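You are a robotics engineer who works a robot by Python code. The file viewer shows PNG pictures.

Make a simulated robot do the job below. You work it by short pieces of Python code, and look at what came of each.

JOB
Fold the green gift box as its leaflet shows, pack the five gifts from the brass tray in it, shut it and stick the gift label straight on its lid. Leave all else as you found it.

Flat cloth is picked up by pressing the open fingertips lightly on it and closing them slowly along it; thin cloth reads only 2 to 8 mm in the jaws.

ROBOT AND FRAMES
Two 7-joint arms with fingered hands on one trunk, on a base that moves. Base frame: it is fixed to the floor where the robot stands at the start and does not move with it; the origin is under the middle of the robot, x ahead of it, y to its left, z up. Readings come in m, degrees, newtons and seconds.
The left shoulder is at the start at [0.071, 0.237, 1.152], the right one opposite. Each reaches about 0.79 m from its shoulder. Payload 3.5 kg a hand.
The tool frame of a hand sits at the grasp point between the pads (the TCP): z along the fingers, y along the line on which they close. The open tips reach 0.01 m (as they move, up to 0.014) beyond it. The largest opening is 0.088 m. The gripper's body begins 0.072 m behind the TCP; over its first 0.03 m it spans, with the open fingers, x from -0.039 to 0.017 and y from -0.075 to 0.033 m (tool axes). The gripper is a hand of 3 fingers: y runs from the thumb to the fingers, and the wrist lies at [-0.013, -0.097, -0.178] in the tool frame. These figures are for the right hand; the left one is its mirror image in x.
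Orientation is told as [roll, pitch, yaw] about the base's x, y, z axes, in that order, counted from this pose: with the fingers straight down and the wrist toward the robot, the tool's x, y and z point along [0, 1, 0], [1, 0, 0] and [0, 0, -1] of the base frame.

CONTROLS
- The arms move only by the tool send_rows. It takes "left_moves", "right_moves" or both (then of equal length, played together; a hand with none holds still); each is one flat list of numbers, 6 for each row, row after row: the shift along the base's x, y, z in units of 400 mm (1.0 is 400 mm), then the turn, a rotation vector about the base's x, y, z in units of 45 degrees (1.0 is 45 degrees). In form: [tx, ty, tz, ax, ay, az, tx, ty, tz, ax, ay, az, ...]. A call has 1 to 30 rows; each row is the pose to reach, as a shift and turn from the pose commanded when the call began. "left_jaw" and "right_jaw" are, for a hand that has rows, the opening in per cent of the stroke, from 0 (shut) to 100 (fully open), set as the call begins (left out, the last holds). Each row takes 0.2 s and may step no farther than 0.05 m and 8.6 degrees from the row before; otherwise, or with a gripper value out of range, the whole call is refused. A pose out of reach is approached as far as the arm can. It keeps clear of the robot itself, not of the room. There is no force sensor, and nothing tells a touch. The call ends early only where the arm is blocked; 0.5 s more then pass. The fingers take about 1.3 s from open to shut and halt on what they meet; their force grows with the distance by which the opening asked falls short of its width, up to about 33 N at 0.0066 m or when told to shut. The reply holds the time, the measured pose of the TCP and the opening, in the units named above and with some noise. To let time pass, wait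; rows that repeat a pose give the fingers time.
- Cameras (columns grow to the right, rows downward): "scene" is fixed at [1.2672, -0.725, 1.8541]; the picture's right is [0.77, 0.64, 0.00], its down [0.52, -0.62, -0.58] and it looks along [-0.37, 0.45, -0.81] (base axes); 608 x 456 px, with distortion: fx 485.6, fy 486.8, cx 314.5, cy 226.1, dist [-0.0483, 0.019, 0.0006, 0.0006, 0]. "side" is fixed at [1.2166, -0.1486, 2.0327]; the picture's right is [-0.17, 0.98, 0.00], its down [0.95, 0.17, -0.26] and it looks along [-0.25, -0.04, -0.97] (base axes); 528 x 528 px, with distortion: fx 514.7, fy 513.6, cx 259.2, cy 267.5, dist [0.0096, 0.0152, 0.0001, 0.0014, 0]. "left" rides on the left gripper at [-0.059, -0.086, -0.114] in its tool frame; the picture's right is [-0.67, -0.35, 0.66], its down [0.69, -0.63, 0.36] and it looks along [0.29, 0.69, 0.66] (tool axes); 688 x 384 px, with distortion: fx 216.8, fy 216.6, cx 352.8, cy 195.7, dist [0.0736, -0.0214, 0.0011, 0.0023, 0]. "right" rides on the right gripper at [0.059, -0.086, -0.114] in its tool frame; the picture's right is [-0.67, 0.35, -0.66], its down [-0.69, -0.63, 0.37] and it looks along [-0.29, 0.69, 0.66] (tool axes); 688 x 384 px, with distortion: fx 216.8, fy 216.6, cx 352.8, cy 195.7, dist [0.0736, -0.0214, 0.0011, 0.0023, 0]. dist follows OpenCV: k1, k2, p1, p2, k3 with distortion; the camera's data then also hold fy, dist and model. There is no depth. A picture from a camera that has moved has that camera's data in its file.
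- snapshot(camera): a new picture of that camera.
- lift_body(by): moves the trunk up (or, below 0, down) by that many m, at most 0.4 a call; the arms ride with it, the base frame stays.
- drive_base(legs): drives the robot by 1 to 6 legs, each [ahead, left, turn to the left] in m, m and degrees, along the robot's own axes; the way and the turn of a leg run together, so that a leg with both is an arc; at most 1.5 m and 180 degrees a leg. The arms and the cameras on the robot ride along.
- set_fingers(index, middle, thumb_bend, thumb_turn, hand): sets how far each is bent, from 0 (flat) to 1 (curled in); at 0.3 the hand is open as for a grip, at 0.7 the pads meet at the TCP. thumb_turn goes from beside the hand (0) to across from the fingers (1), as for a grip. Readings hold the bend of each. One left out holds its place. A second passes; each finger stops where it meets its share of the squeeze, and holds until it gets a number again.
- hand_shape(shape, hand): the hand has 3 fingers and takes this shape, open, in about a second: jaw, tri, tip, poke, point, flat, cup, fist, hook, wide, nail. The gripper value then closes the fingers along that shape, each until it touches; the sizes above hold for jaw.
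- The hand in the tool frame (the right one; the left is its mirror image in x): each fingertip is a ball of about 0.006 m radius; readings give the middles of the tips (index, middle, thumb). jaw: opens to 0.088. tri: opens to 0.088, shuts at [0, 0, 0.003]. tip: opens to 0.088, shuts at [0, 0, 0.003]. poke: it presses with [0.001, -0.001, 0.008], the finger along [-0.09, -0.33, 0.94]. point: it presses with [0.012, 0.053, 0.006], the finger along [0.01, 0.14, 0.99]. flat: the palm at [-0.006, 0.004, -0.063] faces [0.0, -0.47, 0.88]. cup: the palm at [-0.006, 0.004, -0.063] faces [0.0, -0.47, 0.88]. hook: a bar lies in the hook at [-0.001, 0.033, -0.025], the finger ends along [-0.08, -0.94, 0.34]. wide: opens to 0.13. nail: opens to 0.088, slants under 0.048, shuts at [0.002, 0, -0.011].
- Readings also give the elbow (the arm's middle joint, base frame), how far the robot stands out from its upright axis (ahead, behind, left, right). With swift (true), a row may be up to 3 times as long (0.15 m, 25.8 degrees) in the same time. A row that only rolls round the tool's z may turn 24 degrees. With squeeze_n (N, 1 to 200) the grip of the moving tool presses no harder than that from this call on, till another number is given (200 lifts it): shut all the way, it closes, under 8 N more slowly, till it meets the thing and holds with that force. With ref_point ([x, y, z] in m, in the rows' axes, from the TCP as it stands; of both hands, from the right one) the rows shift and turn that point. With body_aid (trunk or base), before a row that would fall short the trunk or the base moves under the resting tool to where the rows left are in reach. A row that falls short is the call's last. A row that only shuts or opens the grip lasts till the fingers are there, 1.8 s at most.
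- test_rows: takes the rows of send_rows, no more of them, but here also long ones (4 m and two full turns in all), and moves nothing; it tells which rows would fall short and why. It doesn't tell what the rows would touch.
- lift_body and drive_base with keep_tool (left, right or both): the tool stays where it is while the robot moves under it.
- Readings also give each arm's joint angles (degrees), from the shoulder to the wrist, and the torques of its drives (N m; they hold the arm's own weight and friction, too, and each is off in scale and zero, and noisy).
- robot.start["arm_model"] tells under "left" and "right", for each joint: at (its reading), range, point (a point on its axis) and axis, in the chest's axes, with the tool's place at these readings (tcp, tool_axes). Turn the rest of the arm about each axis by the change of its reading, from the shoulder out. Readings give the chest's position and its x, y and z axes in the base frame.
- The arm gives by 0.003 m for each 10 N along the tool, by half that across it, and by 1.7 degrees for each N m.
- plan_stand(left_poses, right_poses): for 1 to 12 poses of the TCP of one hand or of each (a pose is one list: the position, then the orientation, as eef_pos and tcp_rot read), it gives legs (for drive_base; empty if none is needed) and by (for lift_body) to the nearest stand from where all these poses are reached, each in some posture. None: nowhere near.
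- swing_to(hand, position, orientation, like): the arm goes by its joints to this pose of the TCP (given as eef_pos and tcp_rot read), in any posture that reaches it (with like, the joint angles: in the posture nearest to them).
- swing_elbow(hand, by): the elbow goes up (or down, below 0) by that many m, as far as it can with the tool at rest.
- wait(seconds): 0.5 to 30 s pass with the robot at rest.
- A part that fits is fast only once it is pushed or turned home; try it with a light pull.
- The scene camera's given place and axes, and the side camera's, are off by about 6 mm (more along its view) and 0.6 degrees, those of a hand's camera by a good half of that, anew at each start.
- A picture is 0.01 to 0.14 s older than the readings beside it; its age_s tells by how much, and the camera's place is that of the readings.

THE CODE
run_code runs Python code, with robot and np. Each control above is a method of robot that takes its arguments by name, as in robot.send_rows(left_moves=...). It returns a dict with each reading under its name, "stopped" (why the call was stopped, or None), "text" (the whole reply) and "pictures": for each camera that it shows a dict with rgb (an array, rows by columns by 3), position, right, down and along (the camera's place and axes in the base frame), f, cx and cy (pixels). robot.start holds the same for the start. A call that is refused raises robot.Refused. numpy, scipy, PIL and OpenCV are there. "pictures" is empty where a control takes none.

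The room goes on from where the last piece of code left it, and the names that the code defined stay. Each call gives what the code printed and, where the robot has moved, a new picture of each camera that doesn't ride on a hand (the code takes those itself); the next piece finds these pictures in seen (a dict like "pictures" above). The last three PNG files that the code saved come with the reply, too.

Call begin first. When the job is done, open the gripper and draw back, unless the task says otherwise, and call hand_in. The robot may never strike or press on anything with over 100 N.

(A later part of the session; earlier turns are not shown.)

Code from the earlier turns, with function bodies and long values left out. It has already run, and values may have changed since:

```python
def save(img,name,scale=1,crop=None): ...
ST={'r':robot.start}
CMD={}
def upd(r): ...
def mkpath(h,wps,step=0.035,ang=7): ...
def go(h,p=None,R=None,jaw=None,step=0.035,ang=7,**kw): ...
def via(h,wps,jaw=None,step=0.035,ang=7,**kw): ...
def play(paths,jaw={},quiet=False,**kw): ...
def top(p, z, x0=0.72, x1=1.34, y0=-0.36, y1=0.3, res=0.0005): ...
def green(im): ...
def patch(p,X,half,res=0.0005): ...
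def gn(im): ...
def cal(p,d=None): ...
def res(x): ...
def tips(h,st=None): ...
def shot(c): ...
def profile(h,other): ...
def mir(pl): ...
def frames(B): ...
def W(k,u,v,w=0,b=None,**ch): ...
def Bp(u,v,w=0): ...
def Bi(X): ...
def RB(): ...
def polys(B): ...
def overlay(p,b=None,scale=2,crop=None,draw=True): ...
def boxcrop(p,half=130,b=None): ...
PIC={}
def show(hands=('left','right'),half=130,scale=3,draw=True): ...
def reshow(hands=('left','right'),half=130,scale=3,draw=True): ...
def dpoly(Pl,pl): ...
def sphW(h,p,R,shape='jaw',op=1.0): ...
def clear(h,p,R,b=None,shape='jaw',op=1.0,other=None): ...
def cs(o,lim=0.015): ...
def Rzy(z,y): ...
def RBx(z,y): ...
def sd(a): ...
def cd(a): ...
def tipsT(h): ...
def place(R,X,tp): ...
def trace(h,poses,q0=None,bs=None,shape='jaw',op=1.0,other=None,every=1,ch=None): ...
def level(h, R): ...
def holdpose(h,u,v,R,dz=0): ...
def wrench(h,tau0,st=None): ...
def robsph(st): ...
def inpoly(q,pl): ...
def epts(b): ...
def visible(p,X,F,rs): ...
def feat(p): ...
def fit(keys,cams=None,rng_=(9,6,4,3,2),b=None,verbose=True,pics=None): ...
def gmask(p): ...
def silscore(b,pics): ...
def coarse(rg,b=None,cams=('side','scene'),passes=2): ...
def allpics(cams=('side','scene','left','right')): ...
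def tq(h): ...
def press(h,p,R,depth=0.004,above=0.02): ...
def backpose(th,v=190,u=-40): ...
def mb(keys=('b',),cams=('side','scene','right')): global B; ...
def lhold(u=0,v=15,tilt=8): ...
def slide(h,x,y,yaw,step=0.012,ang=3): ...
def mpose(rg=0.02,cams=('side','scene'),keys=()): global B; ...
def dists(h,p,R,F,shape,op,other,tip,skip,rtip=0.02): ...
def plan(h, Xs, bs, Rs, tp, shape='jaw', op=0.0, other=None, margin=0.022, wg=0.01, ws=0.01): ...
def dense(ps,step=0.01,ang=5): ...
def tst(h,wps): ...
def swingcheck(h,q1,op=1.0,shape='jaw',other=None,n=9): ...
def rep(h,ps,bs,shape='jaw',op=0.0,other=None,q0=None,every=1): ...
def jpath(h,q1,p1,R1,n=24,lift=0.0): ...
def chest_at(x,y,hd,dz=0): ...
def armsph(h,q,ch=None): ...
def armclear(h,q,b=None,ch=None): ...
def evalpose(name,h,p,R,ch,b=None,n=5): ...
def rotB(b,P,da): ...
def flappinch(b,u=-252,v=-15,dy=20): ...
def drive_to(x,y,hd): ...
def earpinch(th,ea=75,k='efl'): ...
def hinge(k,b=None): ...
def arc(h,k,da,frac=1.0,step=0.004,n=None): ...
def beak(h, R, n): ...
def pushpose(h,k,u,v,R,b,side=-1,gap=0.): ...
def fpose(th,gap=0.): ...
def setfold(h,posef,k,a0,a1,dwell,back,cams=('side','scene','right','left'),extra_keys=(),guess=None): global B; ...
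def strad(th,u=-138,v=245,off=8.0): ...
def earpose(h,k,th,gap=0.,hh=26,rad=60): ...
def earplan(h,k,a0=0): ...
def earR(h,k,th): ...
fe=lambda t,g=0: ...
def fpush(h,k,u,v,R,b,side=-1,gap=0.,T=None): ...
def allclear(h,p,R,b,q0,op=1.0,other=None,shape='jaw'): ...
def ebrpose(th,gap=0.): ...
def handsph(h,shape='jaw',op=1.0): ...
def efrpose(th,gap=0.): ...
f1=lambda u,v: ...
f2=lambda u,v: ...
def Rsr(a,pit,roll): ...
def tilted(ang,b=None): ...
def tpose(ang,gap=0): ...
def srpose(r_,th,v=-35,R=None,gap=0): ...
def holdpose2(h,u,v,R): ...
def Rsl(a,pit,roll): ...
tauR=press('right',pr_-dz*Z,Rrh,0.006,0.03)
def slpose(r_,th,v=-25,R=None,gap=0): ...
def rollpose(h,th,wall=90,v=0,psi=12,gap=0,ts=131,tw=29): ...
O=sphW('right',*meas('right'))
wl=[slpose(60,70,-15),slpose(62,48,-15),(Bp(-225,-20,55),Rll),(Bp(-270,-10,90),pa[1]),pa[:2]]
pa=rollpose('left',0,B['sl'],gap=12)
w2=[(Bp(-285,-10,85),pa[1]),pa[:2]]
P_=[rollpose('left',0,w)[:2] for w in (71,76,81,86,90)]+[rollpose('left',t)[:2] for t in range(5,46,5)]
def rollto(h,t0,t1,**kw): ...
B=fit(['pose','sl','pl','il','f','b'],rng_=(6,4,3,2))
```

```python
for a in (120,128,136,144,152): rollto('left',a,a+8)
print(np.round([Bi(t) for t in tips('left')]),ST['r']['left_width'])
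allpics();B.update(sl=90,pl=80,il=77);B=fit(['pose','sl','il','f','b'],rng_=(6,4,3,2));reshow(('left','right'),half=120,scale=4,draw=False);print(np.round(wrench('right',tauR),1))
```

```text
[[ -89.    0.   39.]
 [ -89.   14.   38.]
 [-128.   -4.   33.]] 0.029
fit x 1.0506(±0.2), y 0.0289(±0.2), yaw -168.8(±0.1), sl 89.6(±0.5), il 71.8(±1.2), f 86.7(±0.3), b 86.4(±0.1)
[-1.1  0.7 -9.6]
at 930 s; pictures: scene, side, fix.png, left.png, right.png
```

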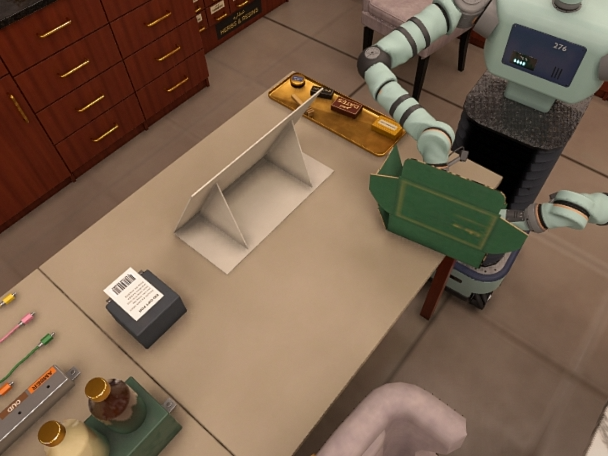

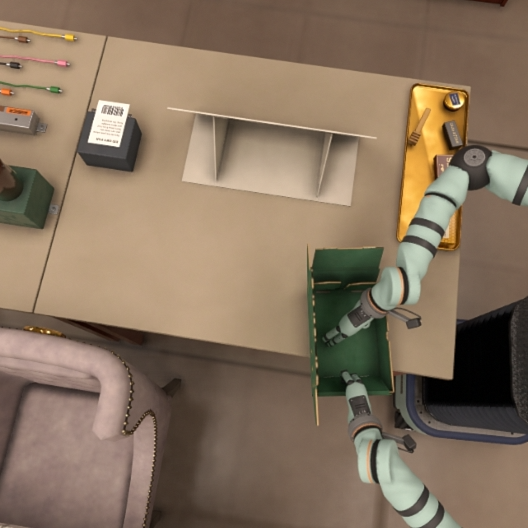

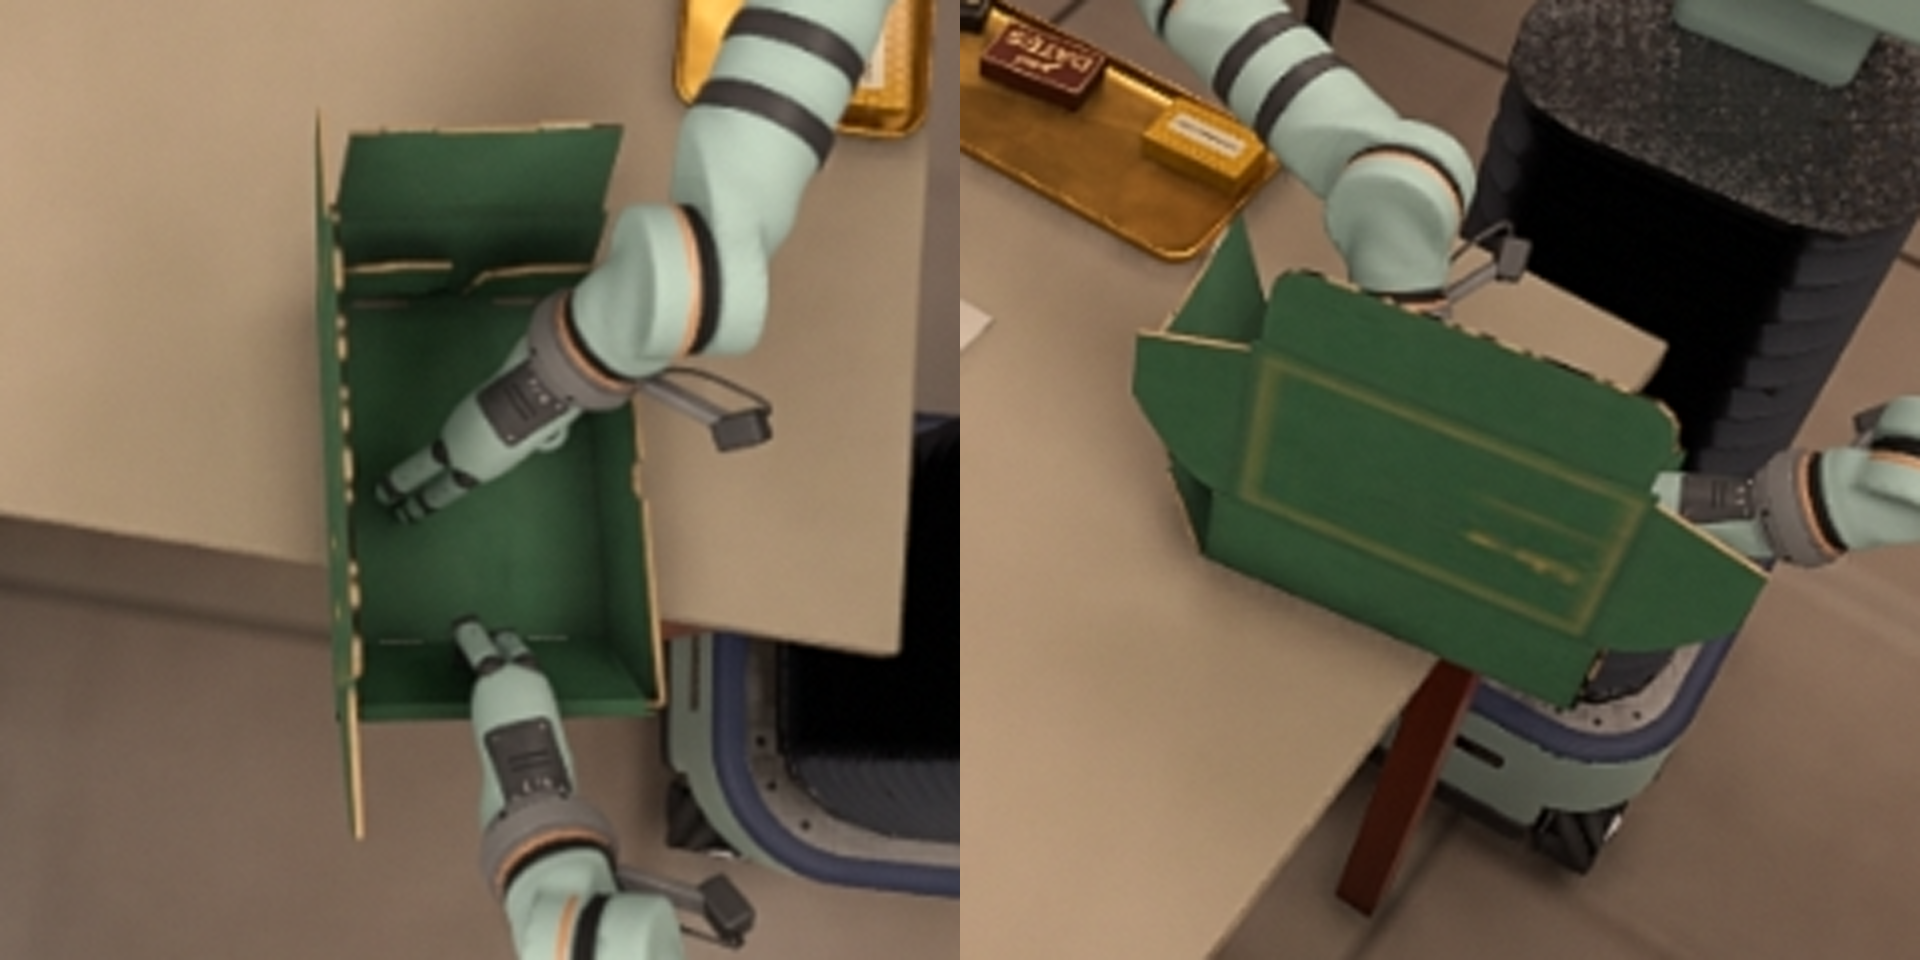

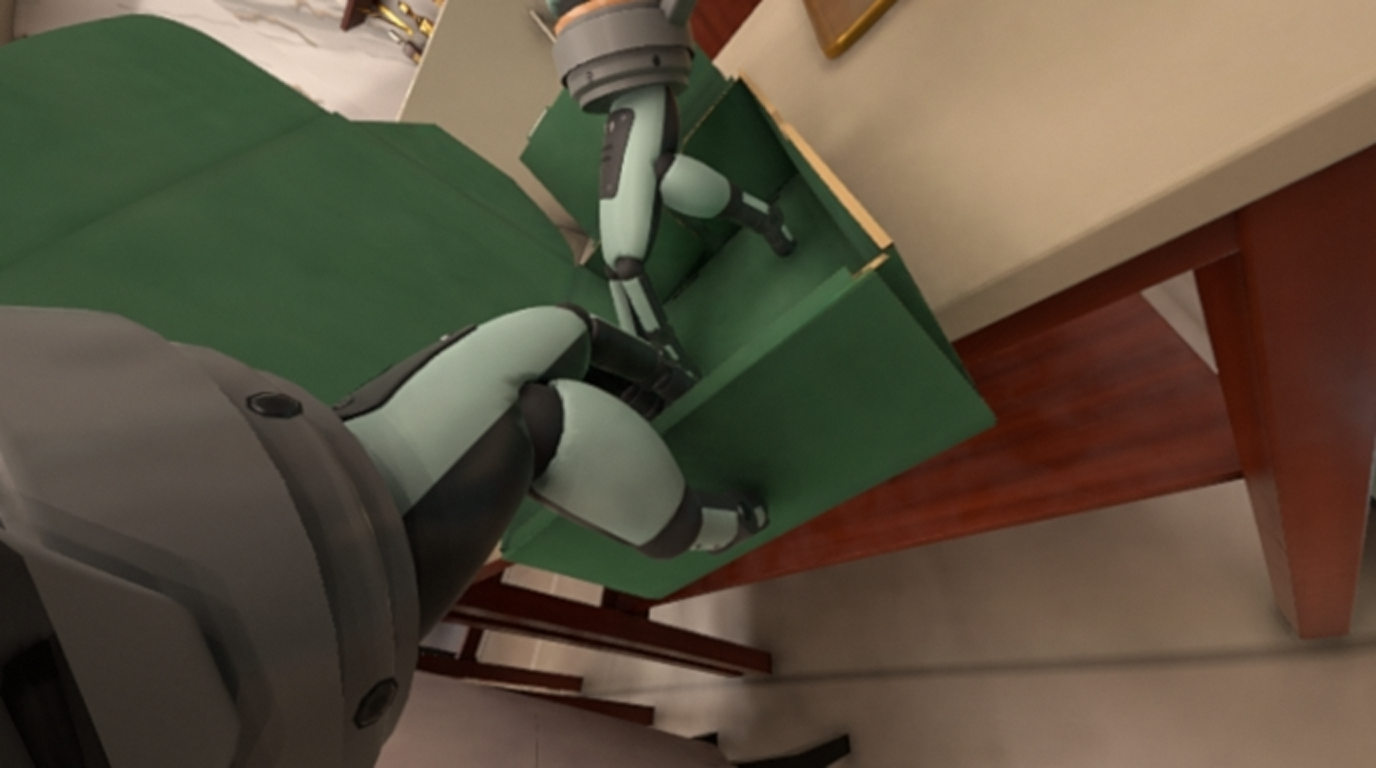

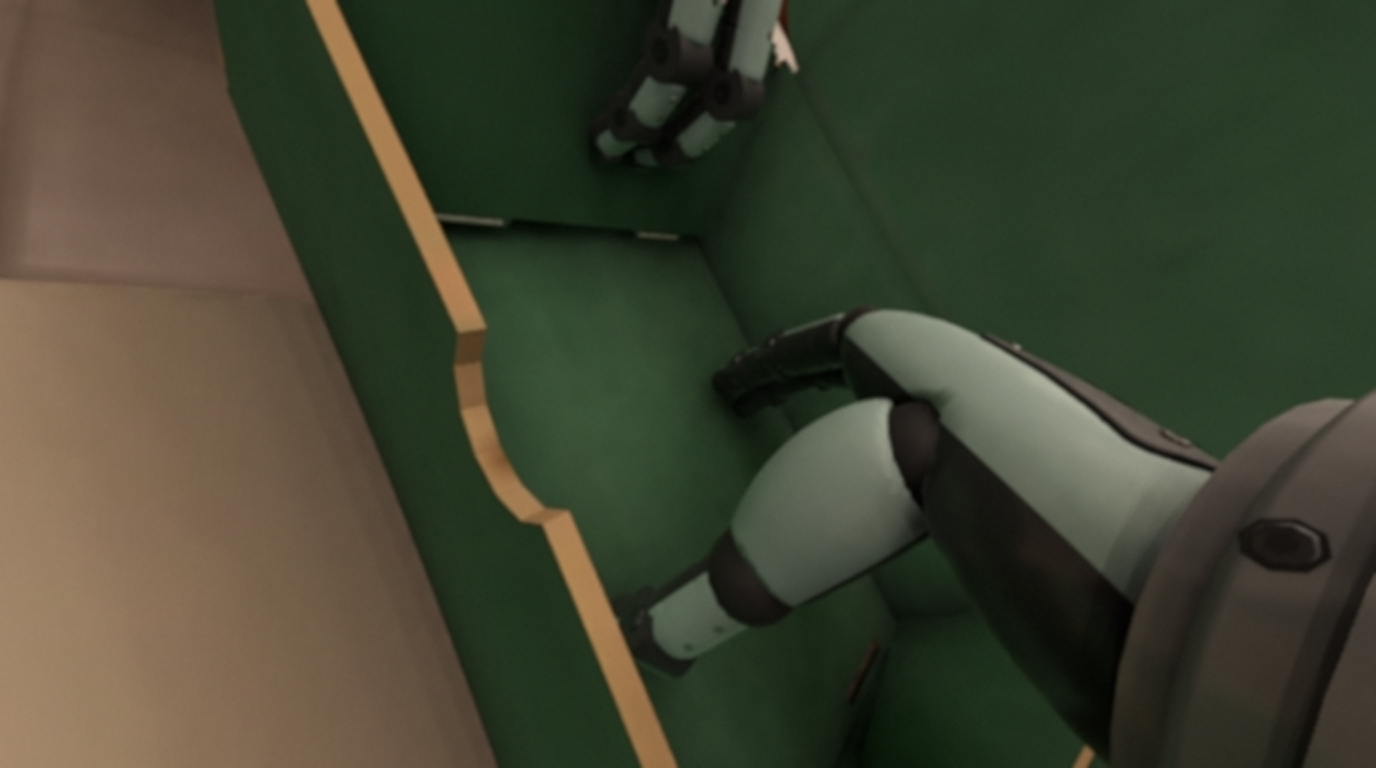

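```python
for a in (160,167,174): rollto('left',a,min(180,a+7))
print(np.round([Bi(t) for t in tips('left')]),ST['r']['left_width'])
PIC['right']=shot('right');a1=PIC['right']['rgb'][40:160,170:430].copy()
go('left',jaw=0,quiet=True);upd(robot.wait(seconds=1))
print(np.round([Bi(t) for t in tips('left')]),ST['r']['left_width'],np.round(wrench('right',tauR),1))
allpics();B.update(sl=90,pl=90,il=90);B=fit(['pose','sl','f','b'],rng_=(4,3,2));reshow((),half=120,scale=4,draw=False)
save(np.vstack([a1,PIC['right']['rgb'][40:160,170:430]]),'a.png',5);save(PIC['left']['rgb'],'b.png',2)
```

```text
[[-100.   -4.   35.]
 [ -99.   12.   36.]
 [-127.   -2.   33.]] 0.0209
[[-100.   -4.   35.]
 [ -99.   12.   36.]
 [-127.   -2.   33.]] 0.0209 [ -0.9  -0.2 -10. ]
fit x 1.0510(±0.2), y 0.0293(±0.2), yaw -168.7(±0.1), sl 89.4(±0.4), f 87.3(±0.3), b 86.2(±0.1)
at 937 s; pictures: scene, side, fix.png, a.png, b.png
```

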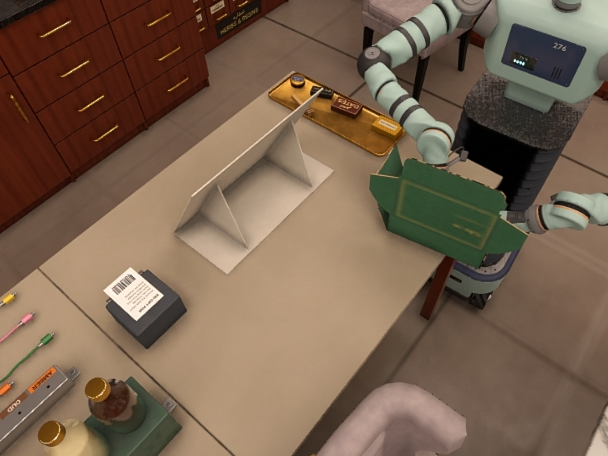

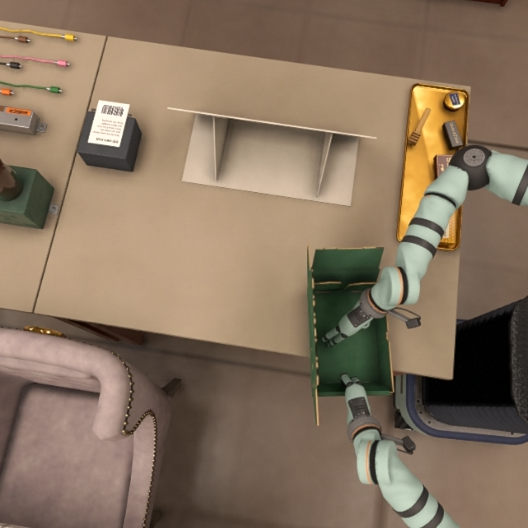

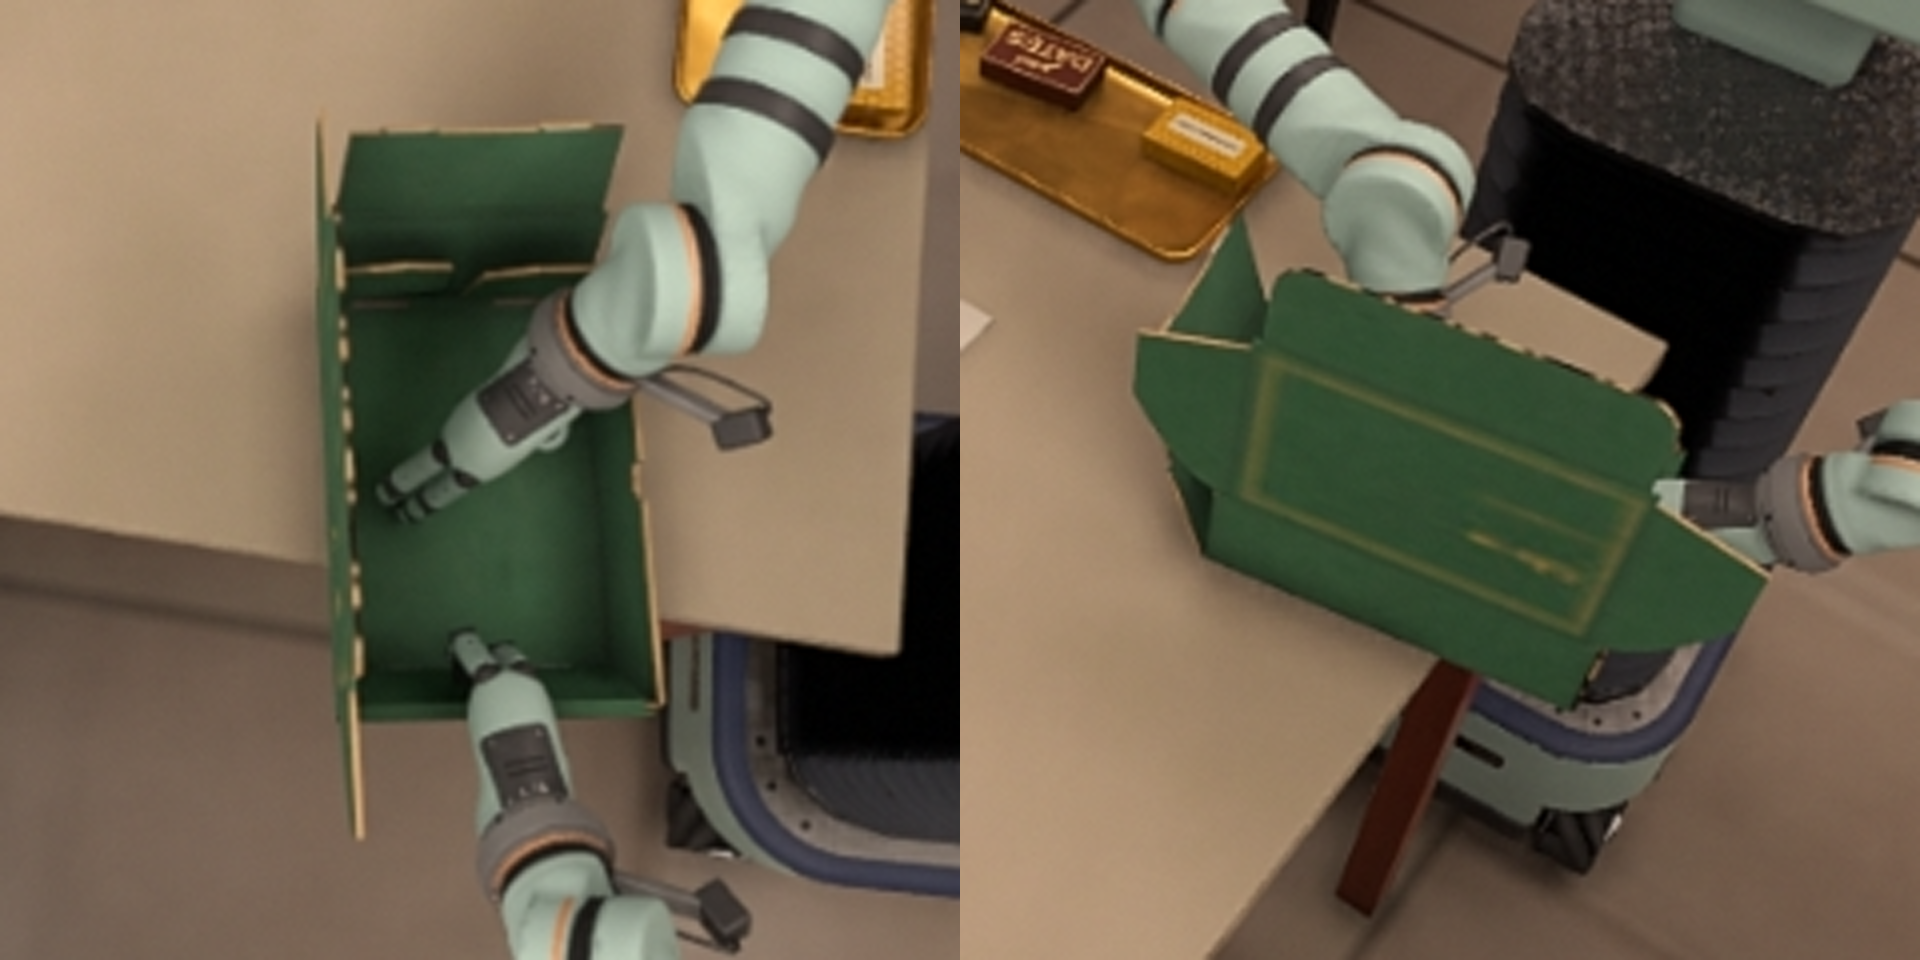

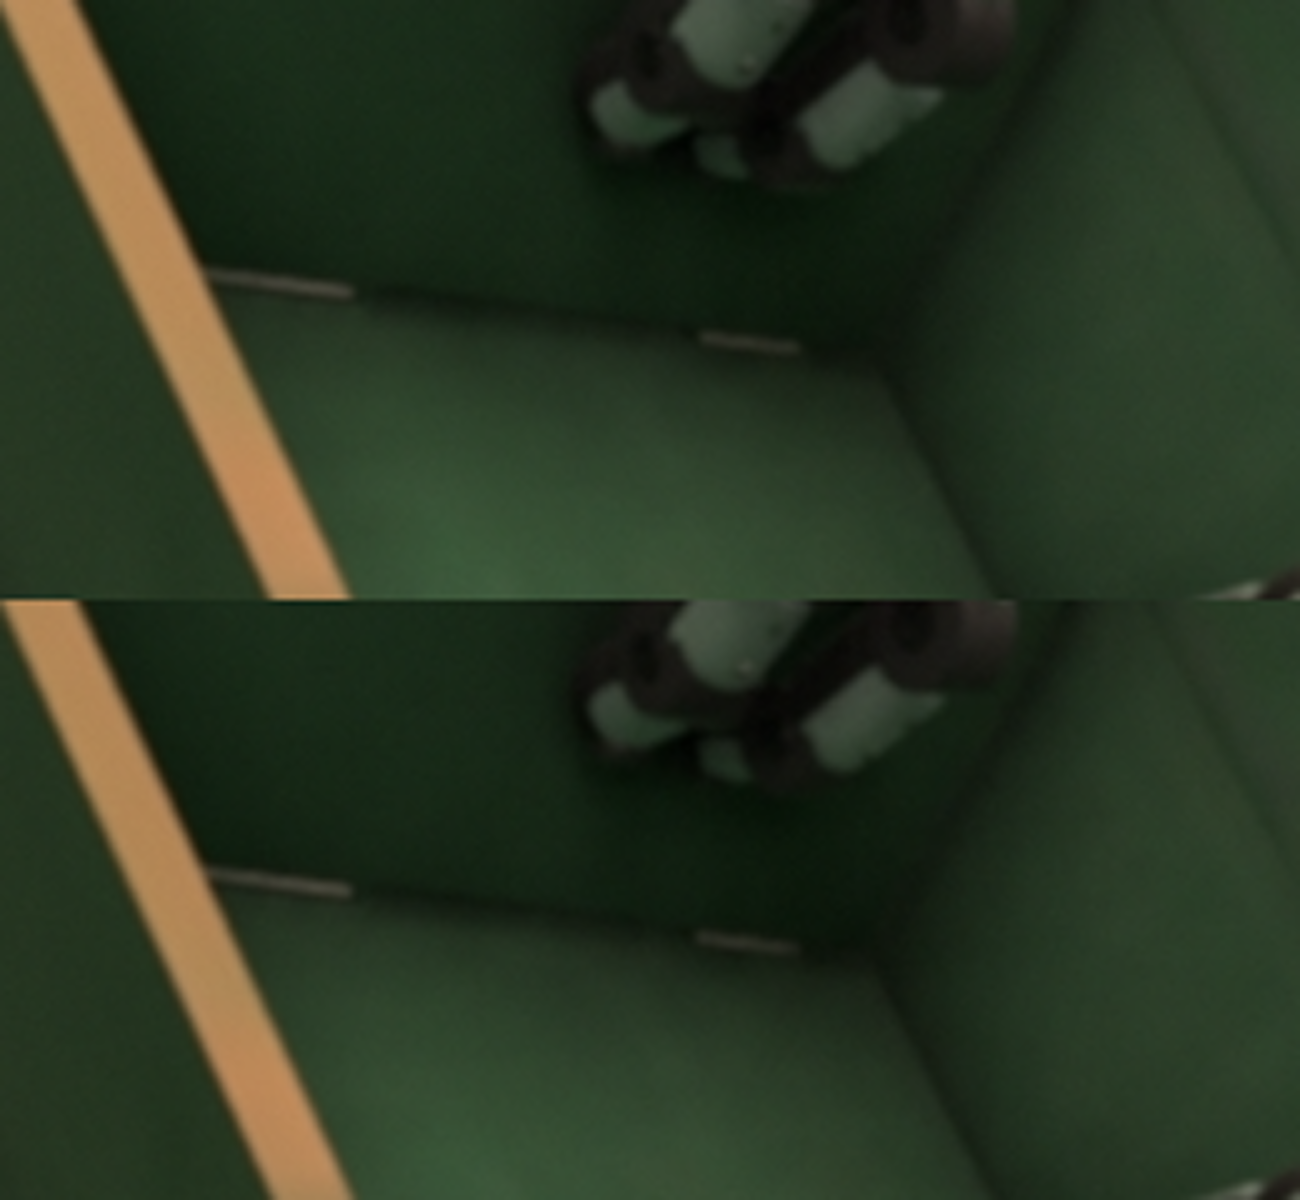

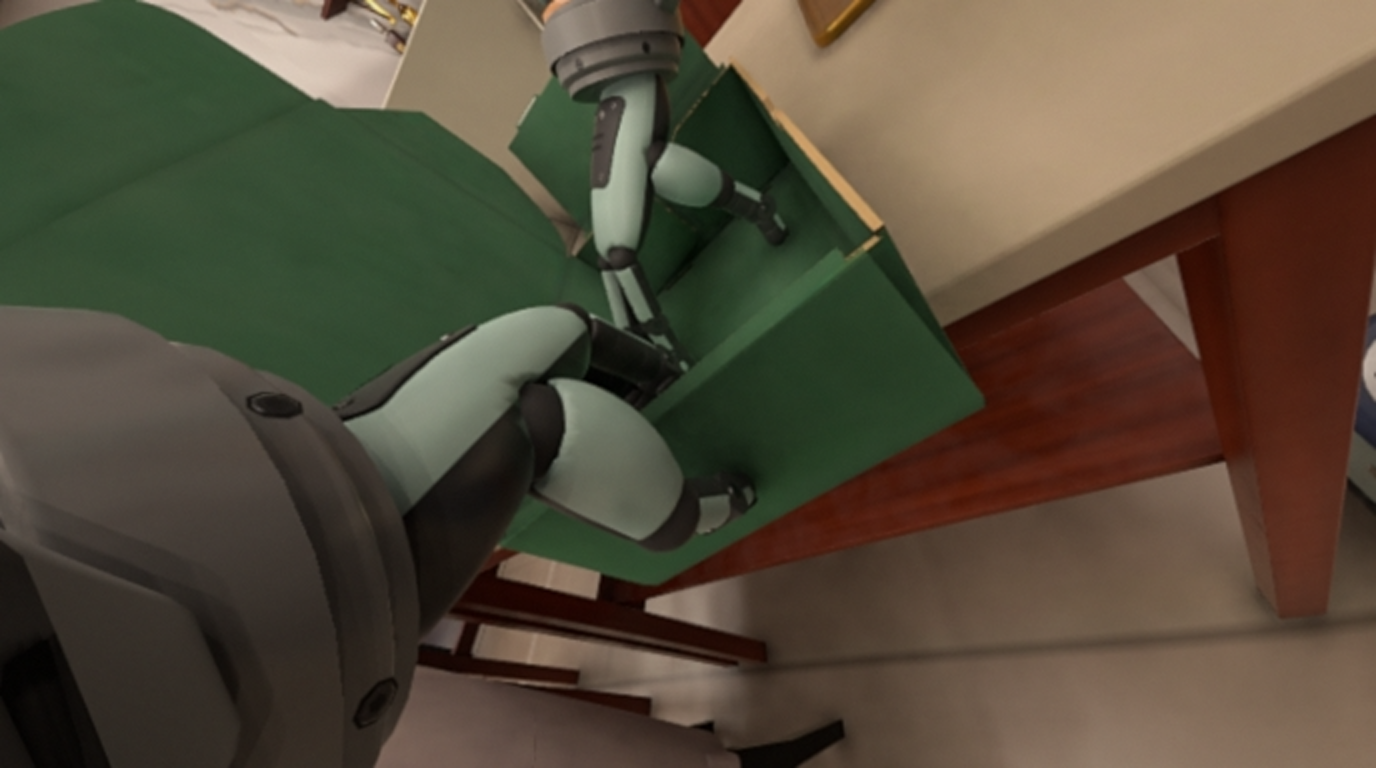

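```python
a1=PIC['right']['rgb'][40:160,170:430].copy()
go('left',jaw=0,quiet=True,squeeze_n=40);upd(robot.wait(seconds=1.5))
print(np.round([Bi(t) for t in tips('left')]),ST['r']['left_width'],ST['r']['left_bend'],np.round(wrench('right',tauR),1))
allpics();save(np.vstack([a1,PIC['right']['rgb'][40:160,170:430]]),'a.png',5);save(PIC['left']['rgb'],'b.png',5,(300,60,520,280))
print(fit(['sl','il'],b=dict(B,il=76),rng_=(4,3,2))['il'])
```

```text
[[-107.   -5.   34.]
 [-107.   11.   33.]
 [-124.   -2.   32.]] 0.0123 [0.7, 0.66, 0.66, 1.0] [  0.1   1.2 -10.6]
fit sl 91.1(±0.4), il 76.8(±2.0)
76.84795686100901
at 943 s; pictures: scene, side, a.png, b.png
```

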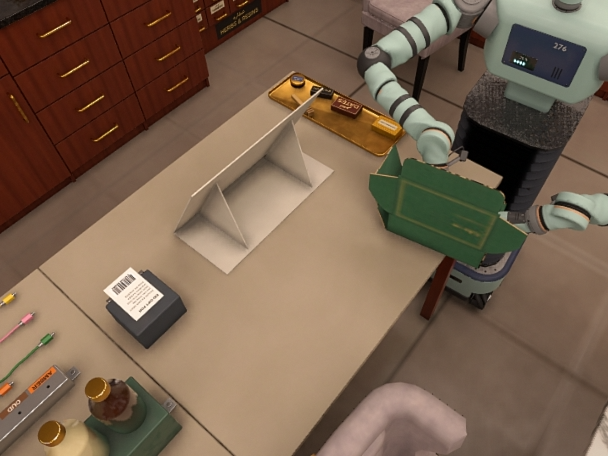

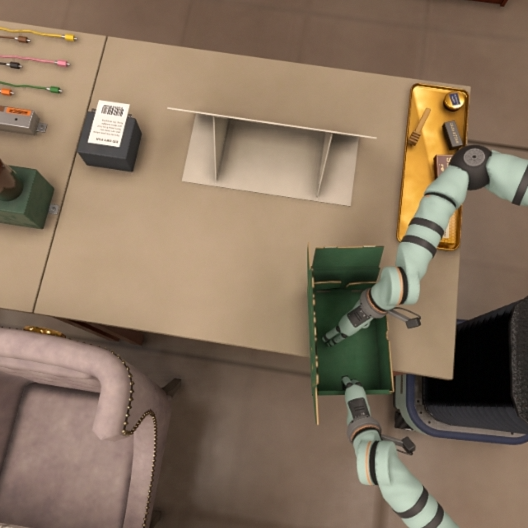

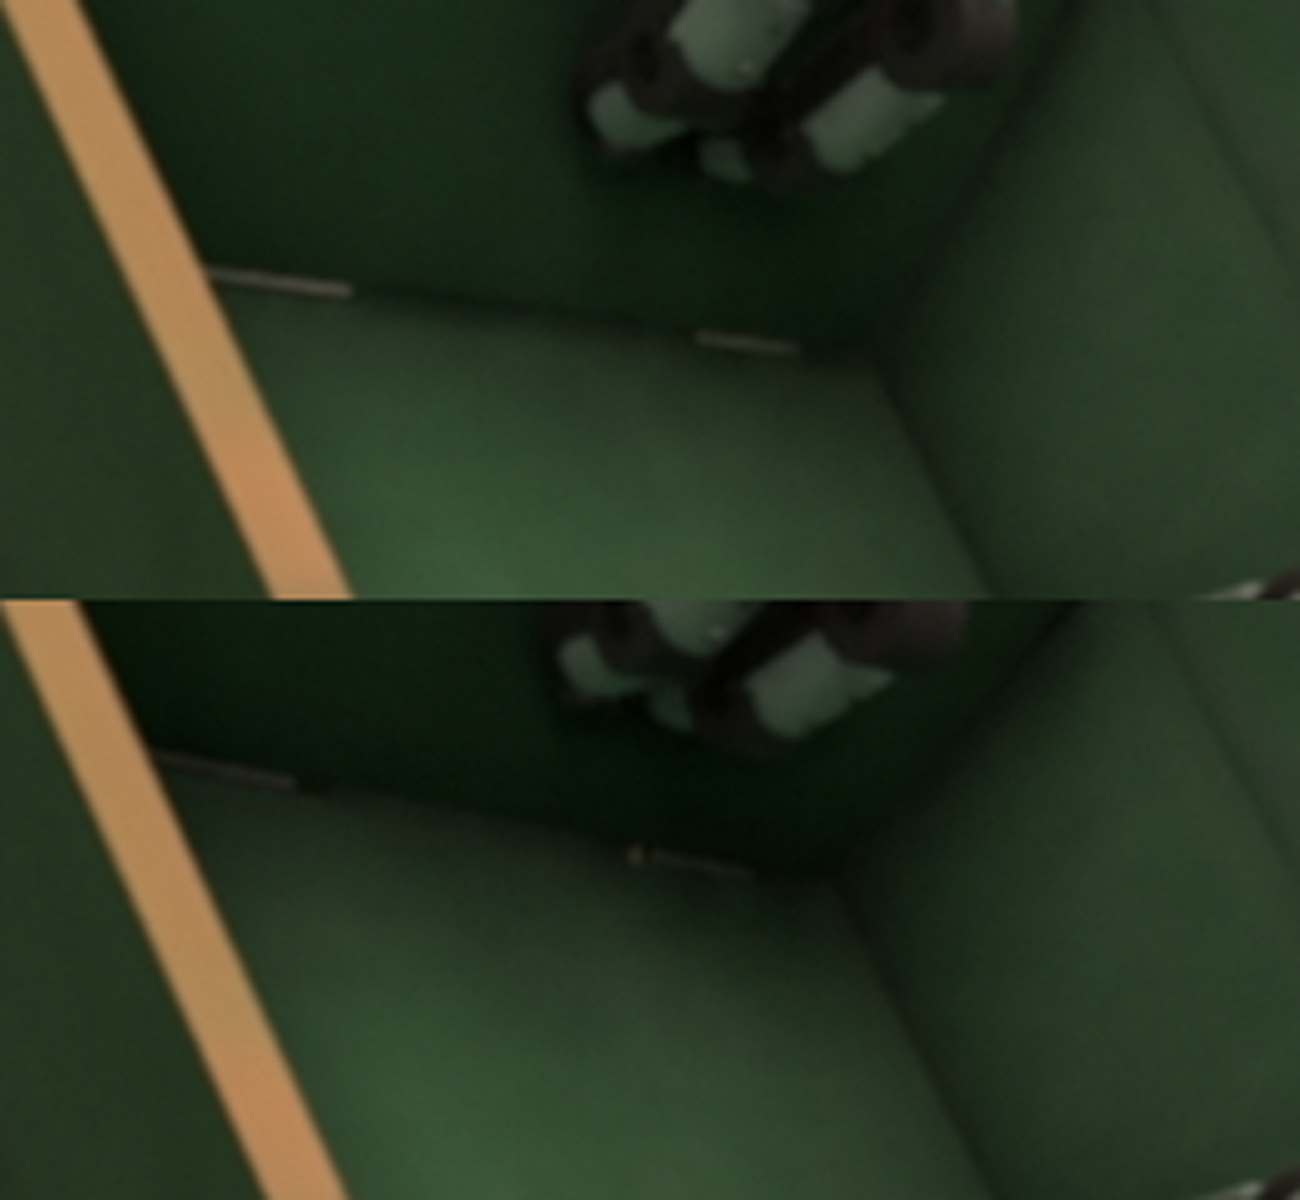

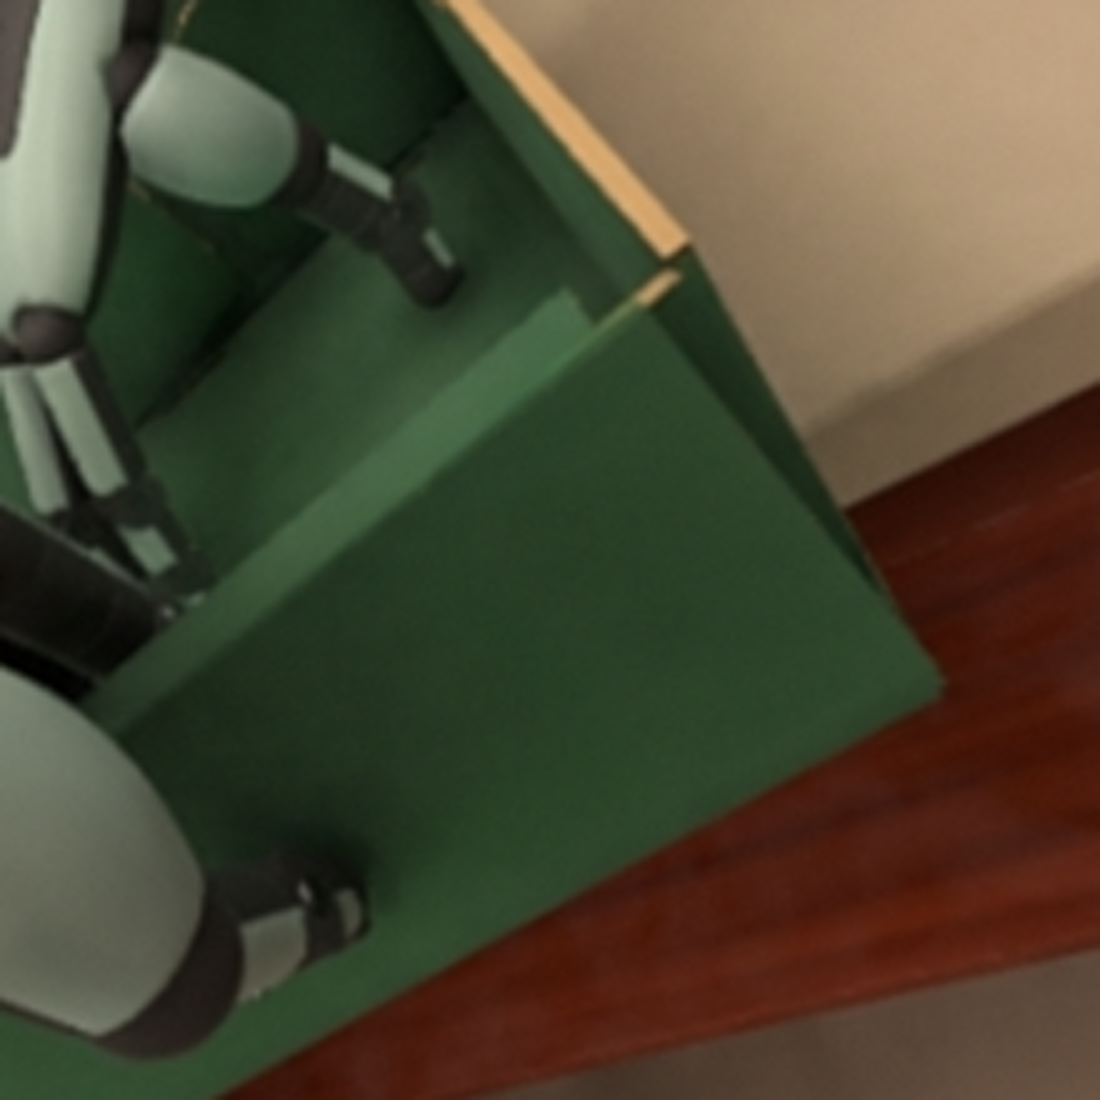

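```python
upd(robot.wait(seconds=12))
a1=PIC['right']['rgb'][40:160,170:430].copy()
go('left',jaw=45,quiet=True);upd(robot.wait(seconds=1.5))
print(np.round([Bi(t) for t in tips('left')]),ST['r']['left_width'])
allpics();save(np.vstack([a1,PIC['right']['rgb'][40:160,170:430]]),'a.png',5)
B.update(pl=90,il=90,efl=90,ebl=90);B=fit(['pose','sl','f','b'],rng_=(4,3,2));reshow(('left',),half=120,scale=4,draw=False)
```

```text
[[ -90.    0.   33.]
 [ -94.   13.   33.]
 [-142.   -7.   26.]] 0.0398
fit x 1.0496(±0.2), y 0.0290(±0.2), yaw -168.8(±0.1), sl 89.6(±0.4), f 87.4(±0.3), b 86.2(±0.1)
at 961 s; pictures: scene, side, a.png, fix.png, left.png
```

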